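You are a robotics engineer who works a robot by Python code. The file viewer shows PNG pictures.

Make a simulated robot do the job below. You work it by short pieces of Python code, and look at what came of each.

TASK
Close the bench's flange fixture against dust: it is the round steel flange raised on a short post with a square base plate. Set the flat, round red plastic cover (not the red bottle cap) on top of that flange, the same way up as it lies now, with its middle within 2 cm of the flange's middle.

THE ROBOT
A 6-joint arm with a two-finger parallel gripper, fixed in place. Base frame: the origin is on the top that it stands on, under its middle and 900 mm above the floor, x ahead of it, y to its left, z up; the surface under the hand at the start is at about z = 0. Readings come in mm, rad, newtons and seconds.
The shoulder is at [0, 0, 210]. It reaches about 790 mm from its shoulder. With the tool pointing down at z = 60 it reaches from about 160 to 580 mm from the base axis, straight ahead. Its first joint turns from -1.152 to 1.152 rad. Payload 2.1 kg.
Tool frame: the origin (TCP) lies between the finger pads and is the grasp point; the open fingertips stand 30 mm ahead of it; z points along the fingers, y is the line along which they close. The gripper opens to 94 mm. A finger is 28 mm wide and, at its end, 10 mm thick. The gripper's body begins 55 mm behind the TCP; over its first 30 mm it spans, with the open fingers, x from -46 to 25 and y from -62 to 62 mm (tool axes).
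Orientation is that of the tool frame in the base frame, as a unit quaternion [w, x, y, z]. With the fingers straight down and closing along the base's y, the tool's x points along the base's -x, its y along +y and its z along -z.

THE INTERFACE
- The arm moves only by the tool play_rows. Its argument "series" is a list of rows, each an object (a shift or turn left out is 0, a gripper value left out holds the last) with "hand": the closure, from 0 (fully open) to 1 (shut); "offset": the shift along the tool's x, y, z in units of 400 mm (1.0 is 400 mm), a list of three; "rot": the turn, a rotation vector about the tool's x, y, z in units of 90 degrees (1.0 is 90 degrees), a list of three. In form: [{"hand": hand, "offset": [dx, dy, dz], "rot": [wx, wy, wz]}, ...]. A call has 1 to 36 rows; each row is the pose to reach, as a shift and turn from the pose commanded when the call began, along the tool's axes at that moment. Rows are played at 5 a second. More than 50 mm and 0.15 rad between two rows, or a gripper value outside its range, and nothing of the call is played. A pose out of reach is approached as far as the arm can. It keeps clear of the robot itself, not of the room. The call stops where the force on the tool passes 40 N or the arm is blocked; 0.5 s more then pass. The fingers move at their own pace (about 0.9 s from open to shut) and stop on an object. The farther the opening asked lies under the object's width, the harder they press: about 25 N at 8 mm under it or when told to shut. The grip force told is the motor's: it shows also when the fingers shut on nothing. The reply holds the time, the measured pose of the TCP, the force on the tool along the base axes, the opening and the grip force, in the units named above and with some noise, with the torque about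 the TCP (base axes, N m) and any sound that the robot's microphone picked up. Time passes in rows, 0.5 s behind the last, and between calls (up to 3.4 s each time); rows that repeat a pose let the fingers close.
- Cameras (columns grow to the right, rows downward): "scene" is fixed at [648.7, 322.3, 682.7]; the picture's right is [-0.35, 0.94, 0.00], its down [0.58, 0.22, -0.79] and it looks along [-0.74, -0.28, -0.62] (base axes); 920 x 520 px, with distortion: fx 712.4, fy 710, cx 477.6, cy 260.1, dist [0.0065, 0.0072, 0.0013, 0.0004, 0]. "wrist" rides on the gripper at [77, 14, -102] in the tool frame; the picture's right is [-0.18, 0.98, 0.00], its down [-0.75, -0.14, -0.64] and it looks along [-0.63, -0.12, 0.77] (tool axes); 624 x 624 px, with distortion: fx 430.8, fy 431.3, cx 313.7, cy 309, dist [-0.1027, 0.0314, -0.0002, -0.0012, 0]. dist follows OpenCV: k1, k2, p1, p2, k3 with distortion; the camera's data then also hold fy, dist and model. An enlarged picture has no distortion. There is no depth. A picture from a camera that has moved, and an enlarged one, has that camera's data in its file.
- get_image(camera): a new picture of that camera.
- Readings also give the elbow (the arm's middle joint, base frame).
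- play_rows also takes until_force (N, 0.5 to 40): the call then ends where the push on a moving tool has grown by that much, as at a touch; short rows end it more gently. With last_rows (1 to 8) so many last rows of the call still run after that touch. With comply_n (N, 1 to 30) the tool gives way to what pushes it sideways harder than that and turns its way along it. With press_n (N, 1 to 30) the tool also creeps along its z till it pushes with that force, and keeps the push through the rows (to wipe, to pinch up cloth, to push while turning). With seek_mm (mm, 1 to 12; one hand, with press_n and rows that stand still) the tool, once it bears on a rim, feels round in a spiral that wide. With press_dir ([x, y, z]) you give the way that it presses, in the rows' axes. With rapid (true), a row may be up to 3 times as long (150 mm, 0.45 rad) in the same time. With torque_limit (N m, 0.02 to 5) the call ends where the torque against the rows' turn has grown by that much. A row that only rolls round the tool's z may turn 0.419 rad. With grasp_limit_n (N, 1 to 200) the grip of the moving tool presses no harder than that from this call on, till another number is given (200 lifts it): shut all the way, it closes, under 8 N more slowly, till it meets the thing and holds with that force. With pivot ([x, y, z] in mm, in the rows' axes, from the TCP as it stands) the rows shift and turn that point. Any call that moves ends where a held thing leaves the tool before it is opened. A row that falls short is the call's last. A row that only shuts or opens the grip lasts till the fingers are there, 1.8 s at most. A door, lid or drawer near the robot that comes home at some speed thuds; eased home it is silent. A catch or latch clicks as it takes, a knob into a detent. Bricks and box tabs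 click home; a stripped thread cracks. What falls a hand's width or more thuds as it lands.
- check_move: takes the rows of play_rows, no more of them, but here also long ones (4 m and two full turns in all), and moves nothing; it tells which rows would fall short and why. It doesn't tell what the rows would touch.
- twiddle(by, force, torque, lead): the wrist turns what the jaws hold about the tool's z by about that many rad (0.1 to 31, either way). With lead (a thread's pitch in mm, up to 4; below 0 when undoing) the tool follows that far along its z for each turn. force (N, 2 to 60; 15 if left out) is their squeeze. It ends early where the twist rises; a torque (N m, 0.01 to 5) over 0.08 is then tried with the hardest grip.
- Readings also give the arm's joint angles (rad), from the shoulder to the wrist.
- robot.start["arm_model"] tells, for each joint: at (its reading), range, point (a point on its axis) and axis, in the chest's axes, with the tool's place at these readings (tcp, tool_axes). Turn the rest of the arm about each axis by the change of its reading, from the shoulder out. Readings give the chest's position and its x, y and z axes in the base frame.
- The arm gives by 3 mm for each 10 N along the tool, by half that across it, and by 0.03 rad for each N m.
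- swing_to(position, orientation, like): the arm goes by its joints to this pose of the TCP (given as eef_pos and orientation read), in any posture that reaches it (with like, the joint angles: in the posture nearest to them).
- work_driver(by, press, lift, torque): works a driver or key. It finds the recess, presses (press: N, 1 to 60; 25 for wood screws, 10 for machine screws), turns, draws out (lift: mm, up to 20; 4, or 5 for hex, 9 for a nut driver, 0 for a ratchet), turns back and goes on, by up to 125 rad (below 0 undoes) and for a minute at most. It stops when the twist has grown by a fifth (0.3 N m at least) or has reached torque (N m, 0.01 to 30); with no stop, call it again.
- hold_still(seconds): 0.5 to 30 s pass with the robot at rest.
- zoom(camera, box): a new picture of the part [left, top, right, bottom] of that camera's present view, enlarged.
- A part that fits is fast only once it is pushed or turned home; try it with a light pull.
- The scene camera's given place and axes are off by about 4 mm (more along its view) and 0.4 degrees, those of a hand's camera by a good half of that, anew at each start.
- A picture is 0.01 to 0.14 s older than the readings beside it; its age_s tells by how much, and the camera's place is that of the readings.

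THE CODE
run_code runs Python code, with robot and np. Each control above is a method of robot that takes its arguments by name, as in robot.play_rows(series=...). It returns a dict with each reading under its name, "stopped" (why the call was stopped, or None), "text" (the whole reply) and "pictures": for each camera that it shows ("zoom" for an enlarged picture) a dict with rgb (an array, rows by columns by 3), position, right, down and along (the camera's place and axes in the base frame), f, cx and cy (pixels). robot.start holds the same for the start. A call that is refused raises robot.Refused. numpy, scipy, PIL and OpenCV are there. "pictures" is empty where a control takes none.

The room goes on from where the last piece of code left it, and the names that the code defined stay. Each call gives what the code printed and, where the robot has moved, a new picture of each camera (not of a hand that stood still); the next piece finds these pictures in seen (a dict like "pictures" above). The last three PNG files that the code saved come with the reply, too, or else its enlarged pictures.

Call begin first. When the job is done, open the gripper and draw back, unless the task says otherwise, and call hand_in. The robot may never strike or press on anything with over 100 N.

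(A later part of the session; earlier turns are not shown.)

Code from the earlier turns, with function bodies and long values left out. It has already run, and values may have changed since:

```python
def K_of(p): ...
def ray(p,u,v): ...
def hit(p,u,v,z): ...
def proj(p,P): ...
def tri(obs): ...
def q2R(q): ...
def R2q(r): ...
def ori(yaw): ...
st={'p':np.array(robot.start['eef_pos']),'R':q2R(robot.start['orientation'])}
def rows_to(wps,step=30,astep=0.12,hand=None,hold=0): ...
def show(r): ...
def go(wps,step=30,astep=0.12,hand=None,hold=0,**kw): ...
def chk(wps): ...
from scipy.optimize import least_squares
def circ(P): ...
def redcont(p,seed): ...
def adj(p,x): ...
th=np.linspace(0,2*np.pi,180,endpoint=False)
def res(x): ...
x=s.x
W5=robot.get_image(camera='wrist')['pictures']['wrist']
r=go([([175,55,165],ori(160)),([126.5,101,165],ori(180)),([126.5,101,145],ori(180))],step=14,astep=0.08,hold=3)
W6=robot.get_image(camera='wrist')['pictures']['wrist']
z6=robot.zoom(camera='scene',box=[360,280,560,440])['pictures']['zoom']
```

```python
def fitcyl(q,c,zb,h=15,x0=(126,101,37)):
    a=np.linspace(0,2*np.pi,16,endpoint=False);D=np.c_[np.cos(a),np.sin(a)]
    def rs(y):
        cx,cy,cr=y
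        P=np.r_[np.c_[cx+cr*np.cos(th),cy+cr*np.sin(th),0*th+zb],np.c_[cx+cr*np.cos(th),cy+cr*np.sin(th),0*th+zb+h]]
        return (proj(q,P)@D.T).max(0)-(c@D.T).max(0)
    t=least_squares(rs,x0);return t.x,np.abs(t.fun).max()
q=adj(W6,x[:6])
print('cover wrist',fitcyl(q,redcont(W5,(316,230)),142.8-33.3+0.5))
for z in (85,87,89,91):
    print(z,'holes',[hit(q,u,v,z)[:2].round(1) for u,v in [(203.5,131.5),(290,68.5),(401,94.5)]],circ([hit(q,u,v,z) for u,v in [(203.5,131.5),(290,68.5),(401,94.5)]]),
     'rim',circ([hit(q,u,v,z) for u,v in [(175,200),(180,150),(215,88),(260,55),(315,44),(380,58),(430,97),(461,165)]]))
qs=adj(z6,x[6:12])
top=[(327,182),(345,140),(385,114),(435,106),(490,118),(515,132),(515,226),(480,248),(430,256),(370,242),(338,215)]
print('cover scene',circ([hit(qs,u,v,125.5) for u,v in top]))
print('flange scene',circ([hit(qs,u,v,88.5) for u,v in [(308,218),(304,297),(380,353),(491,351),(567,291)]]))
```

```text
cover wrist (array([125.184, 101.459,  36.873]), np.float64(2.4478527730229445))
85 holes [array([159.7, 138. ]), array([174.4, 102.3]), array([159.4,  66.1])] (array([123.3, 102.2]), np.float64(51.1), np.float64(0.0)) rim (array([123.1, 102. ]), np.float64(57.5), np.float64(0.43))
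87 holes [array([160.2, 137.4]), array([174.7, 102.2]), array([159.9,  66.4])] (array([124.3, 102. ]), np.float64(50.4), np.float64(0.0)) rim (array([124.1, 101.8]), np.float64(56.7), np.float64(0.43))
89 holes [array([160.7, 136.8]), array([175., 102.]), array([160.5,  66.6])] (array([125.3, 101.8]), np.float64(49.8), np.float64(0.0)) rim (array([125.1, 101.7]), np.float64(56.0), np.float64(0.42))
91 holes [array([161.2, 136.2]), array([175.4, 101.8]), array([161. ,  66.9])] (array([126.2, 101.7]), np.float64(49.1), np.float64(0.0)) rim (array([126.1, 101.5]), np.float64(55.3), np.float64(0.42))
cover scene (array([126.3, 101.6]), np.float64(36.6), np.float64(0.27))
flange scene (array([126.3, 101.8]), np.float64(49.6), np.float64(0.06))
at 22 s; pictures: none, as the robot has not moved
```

```python
r=go([([126.5,101,128],ori(180))],step=5,hold=1,until_force=3)
if r['stopped'] is None:
    r=go([([126.5,101,114],ori(180))],step=0.7,until_force=3)
r=robot.hold_still(seconds=1);print(r['text'])
z7=robot.zoom(camera='scene',box=[380,300,530,420])['pictures']['zoom']
```

```text
time_s: 23.5
eef_pos: [125.4, 99.8, 127.8]
orientation: [0.001, 1.0, 0.001, -0.001]
contact_force: [-0.5, -0.5, 0.2]
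moment: [-0.01, -0.01, 0.0]
width: 73.7
grip_force: 14.8
joint angles: [-0.674, -0.815, 0.0, 1.806, 0.0, 1.573, -2.47]
elbow: [-141.5, -113.0, 380.0]
joints allow a turn about the tool's z of: [5.411, -0.524]
chest position: [-0.8, -0.1, 210.1]
chest axes: [[1.0, 0.0, 0.0], [0.0, 1.0, 0.0], [0.0, 0.0, 1.0]]
time_s: 26.8
eef_pos: [125.2, 100.9, 119.6]
orientation: [0.001, 1.0, 0.001, -0.001]
contact_force: [0.5, -1.1, -0.1]
moment: [0.03, -0.02, 0.0]
width: 73.7
grip_force: 14.6
joint angles: [-0.677, -0.805, 0.0, 1.843, 0.0, 1.573, -2.464]
elbow: [-140.7, -113.2, 384.9]
joints allow a turn about the tool's z of: [5.411, -0.524]
chest position: [-0.8, -0.1, 210.1]
chest axes: [[1.0, 0.0, 0.0], [0.0, 1.0, 0.0], [0.0, 0.0, 1.0]]
stopped in row 14: the force on the tool changed by as much as was asked; the commanded pose now lies on the row's line, as far along as the tool got
time_s: 27.8
eef_pos: [125.2, 100.9, 119.6]
orientation: [0.001, 1.0, 0.001, -0.001]
contact_force: [0.0, -0.2, 0.2]
mean force: [-0.07, -0.14, 0.16]
moment: [0.04, 0.01, 0.02]
width: 73.7
grip_force: 14.8
joint angles: [-0.677, -0.805, 0.0, 1.843, 0.0, 1.573, -2.464]
elbow: [-140.7, -113.2, 384.9]
chest position: [-0.8, -0.1, 210.1]
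chest axes: [[1.0, 0.0, 0.0], [0.0, 1.0, 0.0], [0.0, 0.0, 1.0]]
at 28 s; pictures: scene, wrist, 043_zoom.png
```

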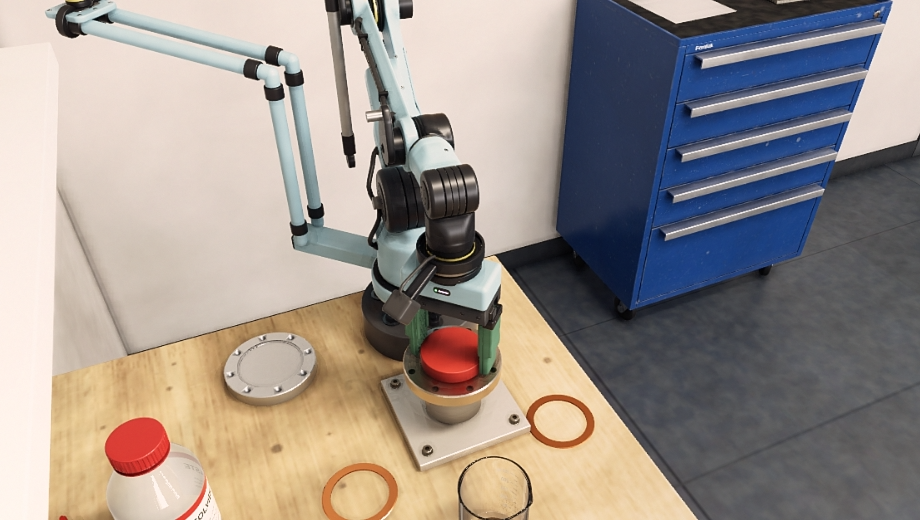

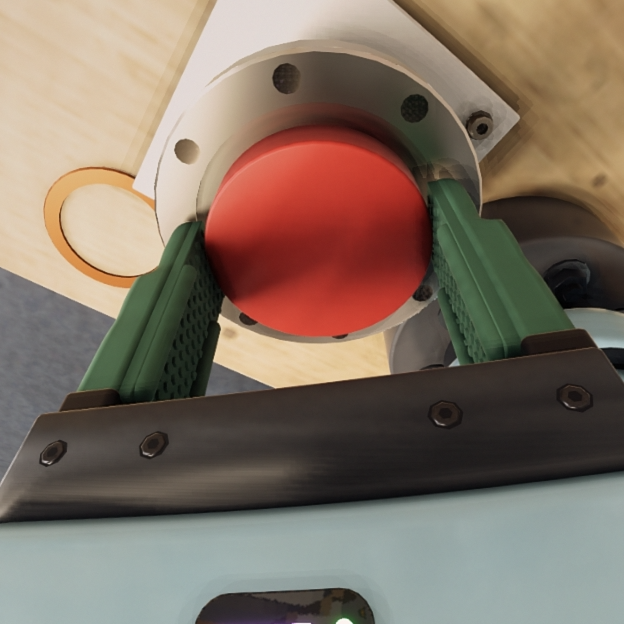

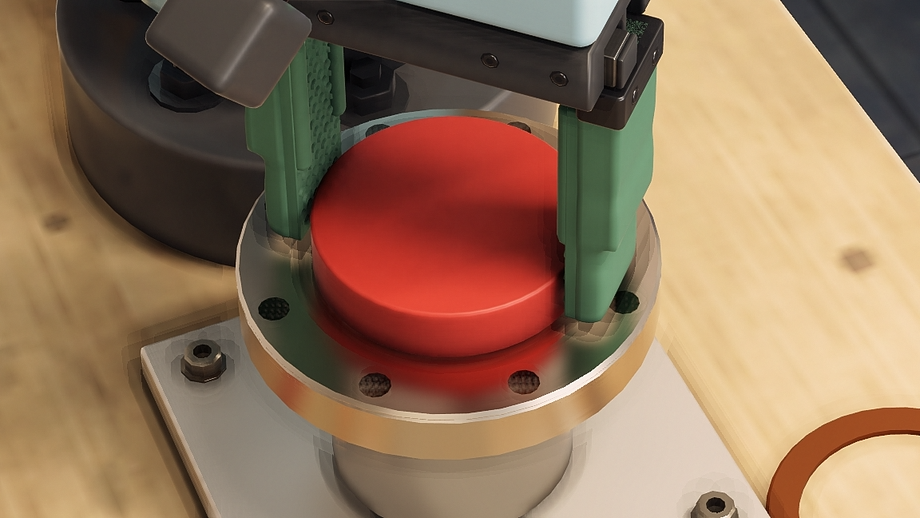

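```python
r=robot.play_rows(series=[{'offset':[0,0,0.3*i/400]} for i in range(1,11)],until_force=3);print(r['text'])
r=robot.hold_still(seconds=0.6);print(r['text'])
```

```text
time_s: 29.1
eef_pos: [125.2, 100.9, 119.6]
orientation: [0.001, 1.0, 0.001, -0.001]
contact_force: [-0.5, 0.0, -0.4]
moment: [0.0, -0.02, 0.0]
width: 73.7
grip_force: 14.6
joint angles: [-0.677, -0.805, 0.0, 1.845, 0.0, 1.573, -2.464]
elbow: [-140.7, -113.2, 384.9]
joints allow a turn about the tool's z of: [5.411, -0.524]
chest position: [-0.8, -0.1, 210.1]
chest axes: [[1.0, 0.0, 0.0], [0.0, 1.0, 0.0], [0.0, 0.0, 1.0]]
stopped in row 4: the force on the tool changed by as much as was asked; the commanded pose now lies on the row's line, as far along as the tool got
time_s: 29.7
eef_pos: [125.2, 100.9, 119.6]
orientation: [0.001, 1.0, 0.001, -0.001]
contact_force: [-0.2, 0.4, -0.2]
mean force: [-0.38, 0.03, -0.02]
moment: [0.02, -0.04, 0.04]
width: 73.7
grip_force: 15.0
joint angles: [-0.677, -0.805, 0.0, 1.845, 0.0, 1.573, -2.464]
elbow: [-140.7, -113.2, 384.9]
chest position: [-0.8, -0.1, 210.1]
chest axes: [[1.0, 0.0, 0.0], [0.0, 1.0, 0.0], [0.0, 0.0, 1.0]]
at 30 s; pictures: scene, wrist
```

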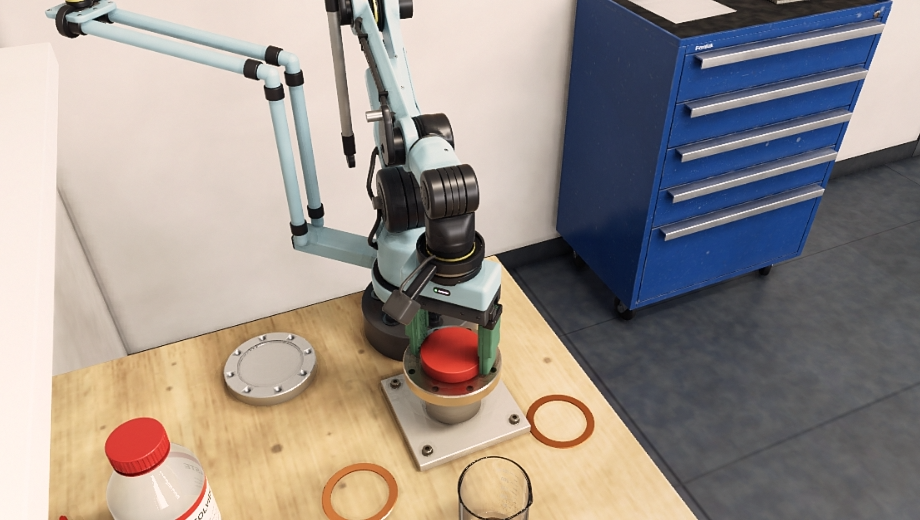

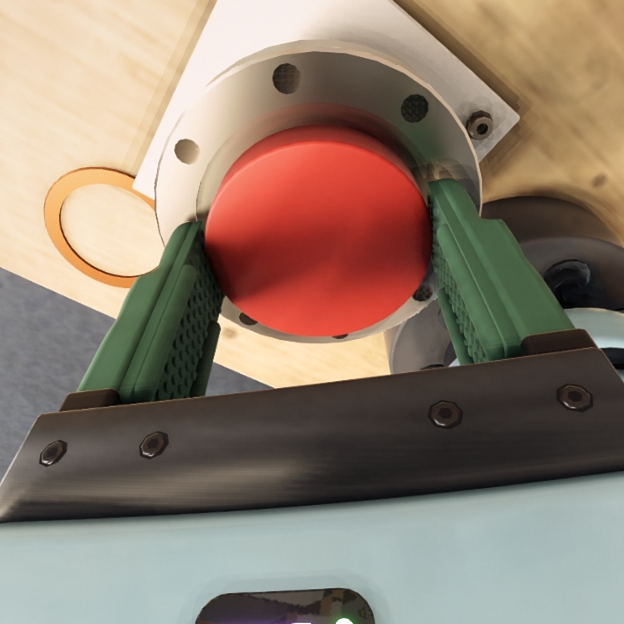

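```python
r=robot.play_rows(series=[{'hand':h} for h in (0.18,0.12,0.06,0,0,0,0)]);print(r['text'])
st['p']=np.array(r['eef_pos']);st['R']=q2R(r['orientation'])
if r['width']>90:
    wps=[([125.5,101,150],ori(180)),([150,122,200],ori(180))]
    chk(wps)
    r=go(wps,step=10,hold=2)
```

```text
time_s: 31.6
eef_pos: [125.2, 100.9, 119.6]
orientation: [0.001, 1.0, 0.001, -0.001]
contact_force: [-0.5, 0.4, 0.9]
mean force: [0.08, -0.01, 0.1]
moment: [0.01, -0.01, 0.01]
width: 93.5
grip_force: 0.1
joint angles: [-0.677, -0.805, 0.0, 1.845, 0.0, 1.573, -2.464]
elbow: [-140.7, -113.2, 384.9]
joints allow a turn about the tool's z of: [5.411, -0.524]
chest position: [-0.8, -0.1, 210.1]
chest axes: [[1.0, 0.0, 0.0], [0.0, 1.0, 0.0], [0.0, 0.0, 1.0]]
every row is in reach
time_s: 34.1
eef_pos: [150.1, 121.2, 202.1]
orientation: [0.001, 1.0, 0.001, -0.001]
contact_force: [1.1, 0.5, 0.0]
mean force: [0.57, 0.1, 0.06]
moment: [0.01, 0.03, 0.02]
width: 93.5
grip_force: 0.1
joint angles: [-0.675, -0.675, 0.0, 1.6, 0.0, 1.574, -2.466]
elbow: [-122.2, -96.8, 407.7]
joints allow a turn about the tool's z of: [5.411, -0.524]
chest position: [-0.8, -0.1, 210.1]
chest axes: [[1.0, 0.0, 0.0], [0.0, 1.0, 0.0], [0.0, 0.0, 1.0]]
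at 34 s; pictures: scene, wrist
```

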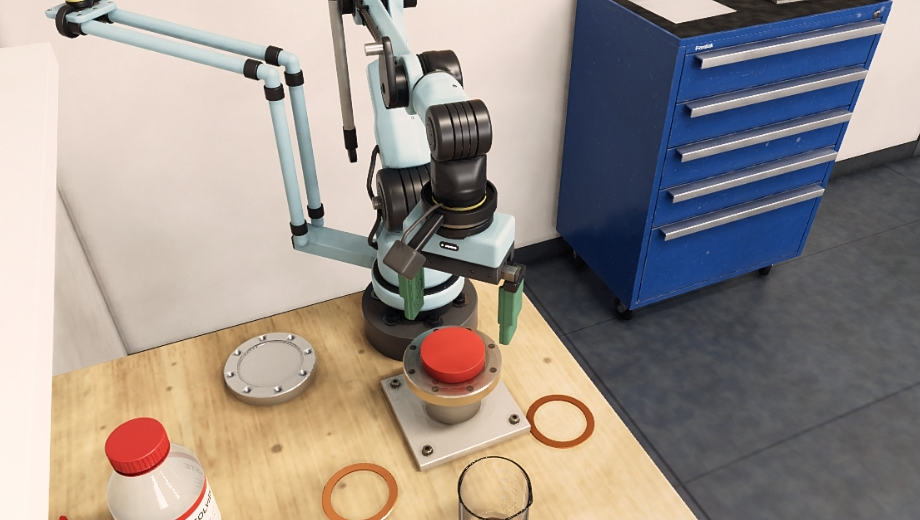

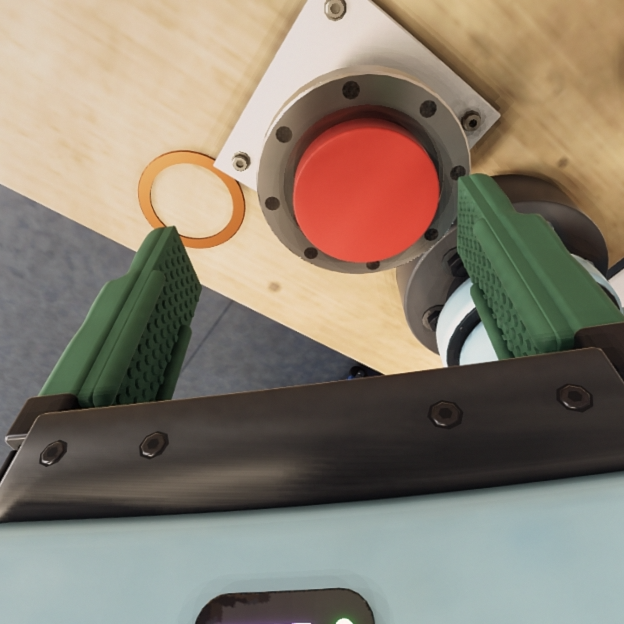

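```python
W8=seen['wrist'];q=adj(W8,x[:6])
print('cover',fitcyl(q,redcont(W8,(366,195)),87))
print('flange',circ([hit(q,u,v,88.5) for u,v in [(283.5,134),(350.5,90),(428,108.5),(272.5,203),(310.5,254),(373,264.5),(431,234)]]))
wps=[([210,220,320],ori(170))]
chk(wps)
r=go(wps,step=20,hold=2)
z8=robot.zoom(camera='scene',box=[280,290,560,480])['pictures']['zoom']
```

```text
cover (array([123.139, 102.605,  37.134]), np.float64(1.8567828458056965))
flange (array([124.9, 102.2]), np.float64(49.9), np.float64(0.29))
every row is in reach
time_s: 36.6
eef_pos: [208.5, 219.4, 321.9]
orientation: [-0.001, 0.996, -0.087, 0.003]
contact_force: [1.0, -0.2, -0.2]
mean force: [0.05, -0.04, 0.08]
moment: [-0.01, 0.04, 0.0]
width: 93.5
grip_force: 0.1
joint angles: [-0.815, -0.161, 0.0, 1.323, -0.005, 1.566, -2.152]
elbow: [-26.7, -29.5, 455.6]
joints allow a turn about the tool's z of: [5.061, -0.698]
chest position: [-0.8, -0.1, 210.1]
chest axes: [[1.0, 0.0, 0.0], [0.0, 1.0, 0.0], [0.0, 0.0, 1.0]]
at 37 s; pictures: scene, wrist, 054_zoom.png
```

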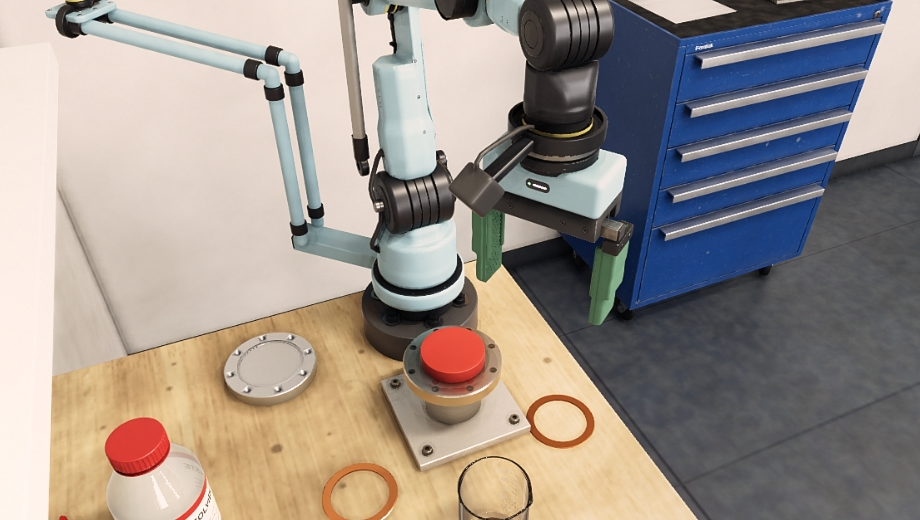

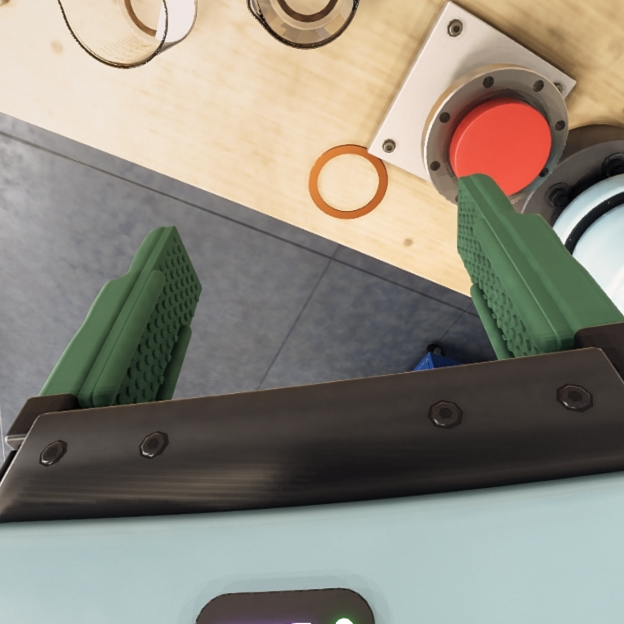

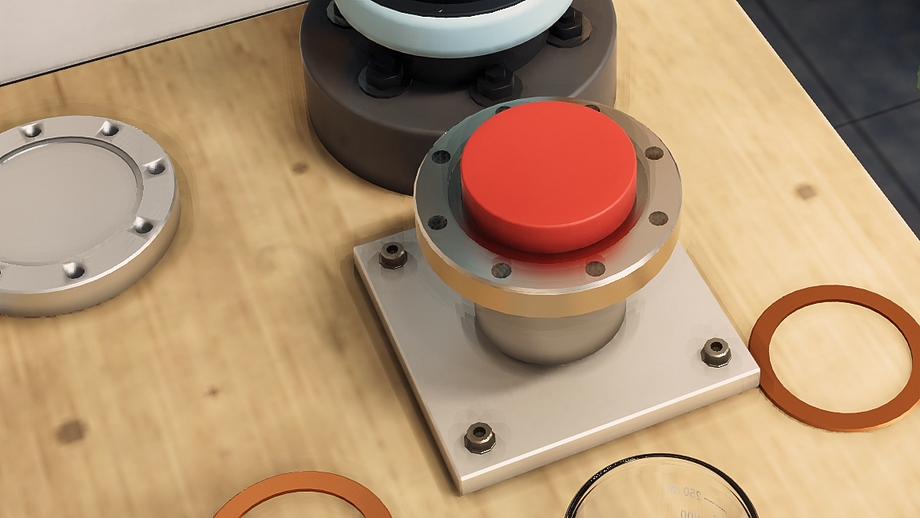

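Request:
hand_in()

```text
Handed in.
```

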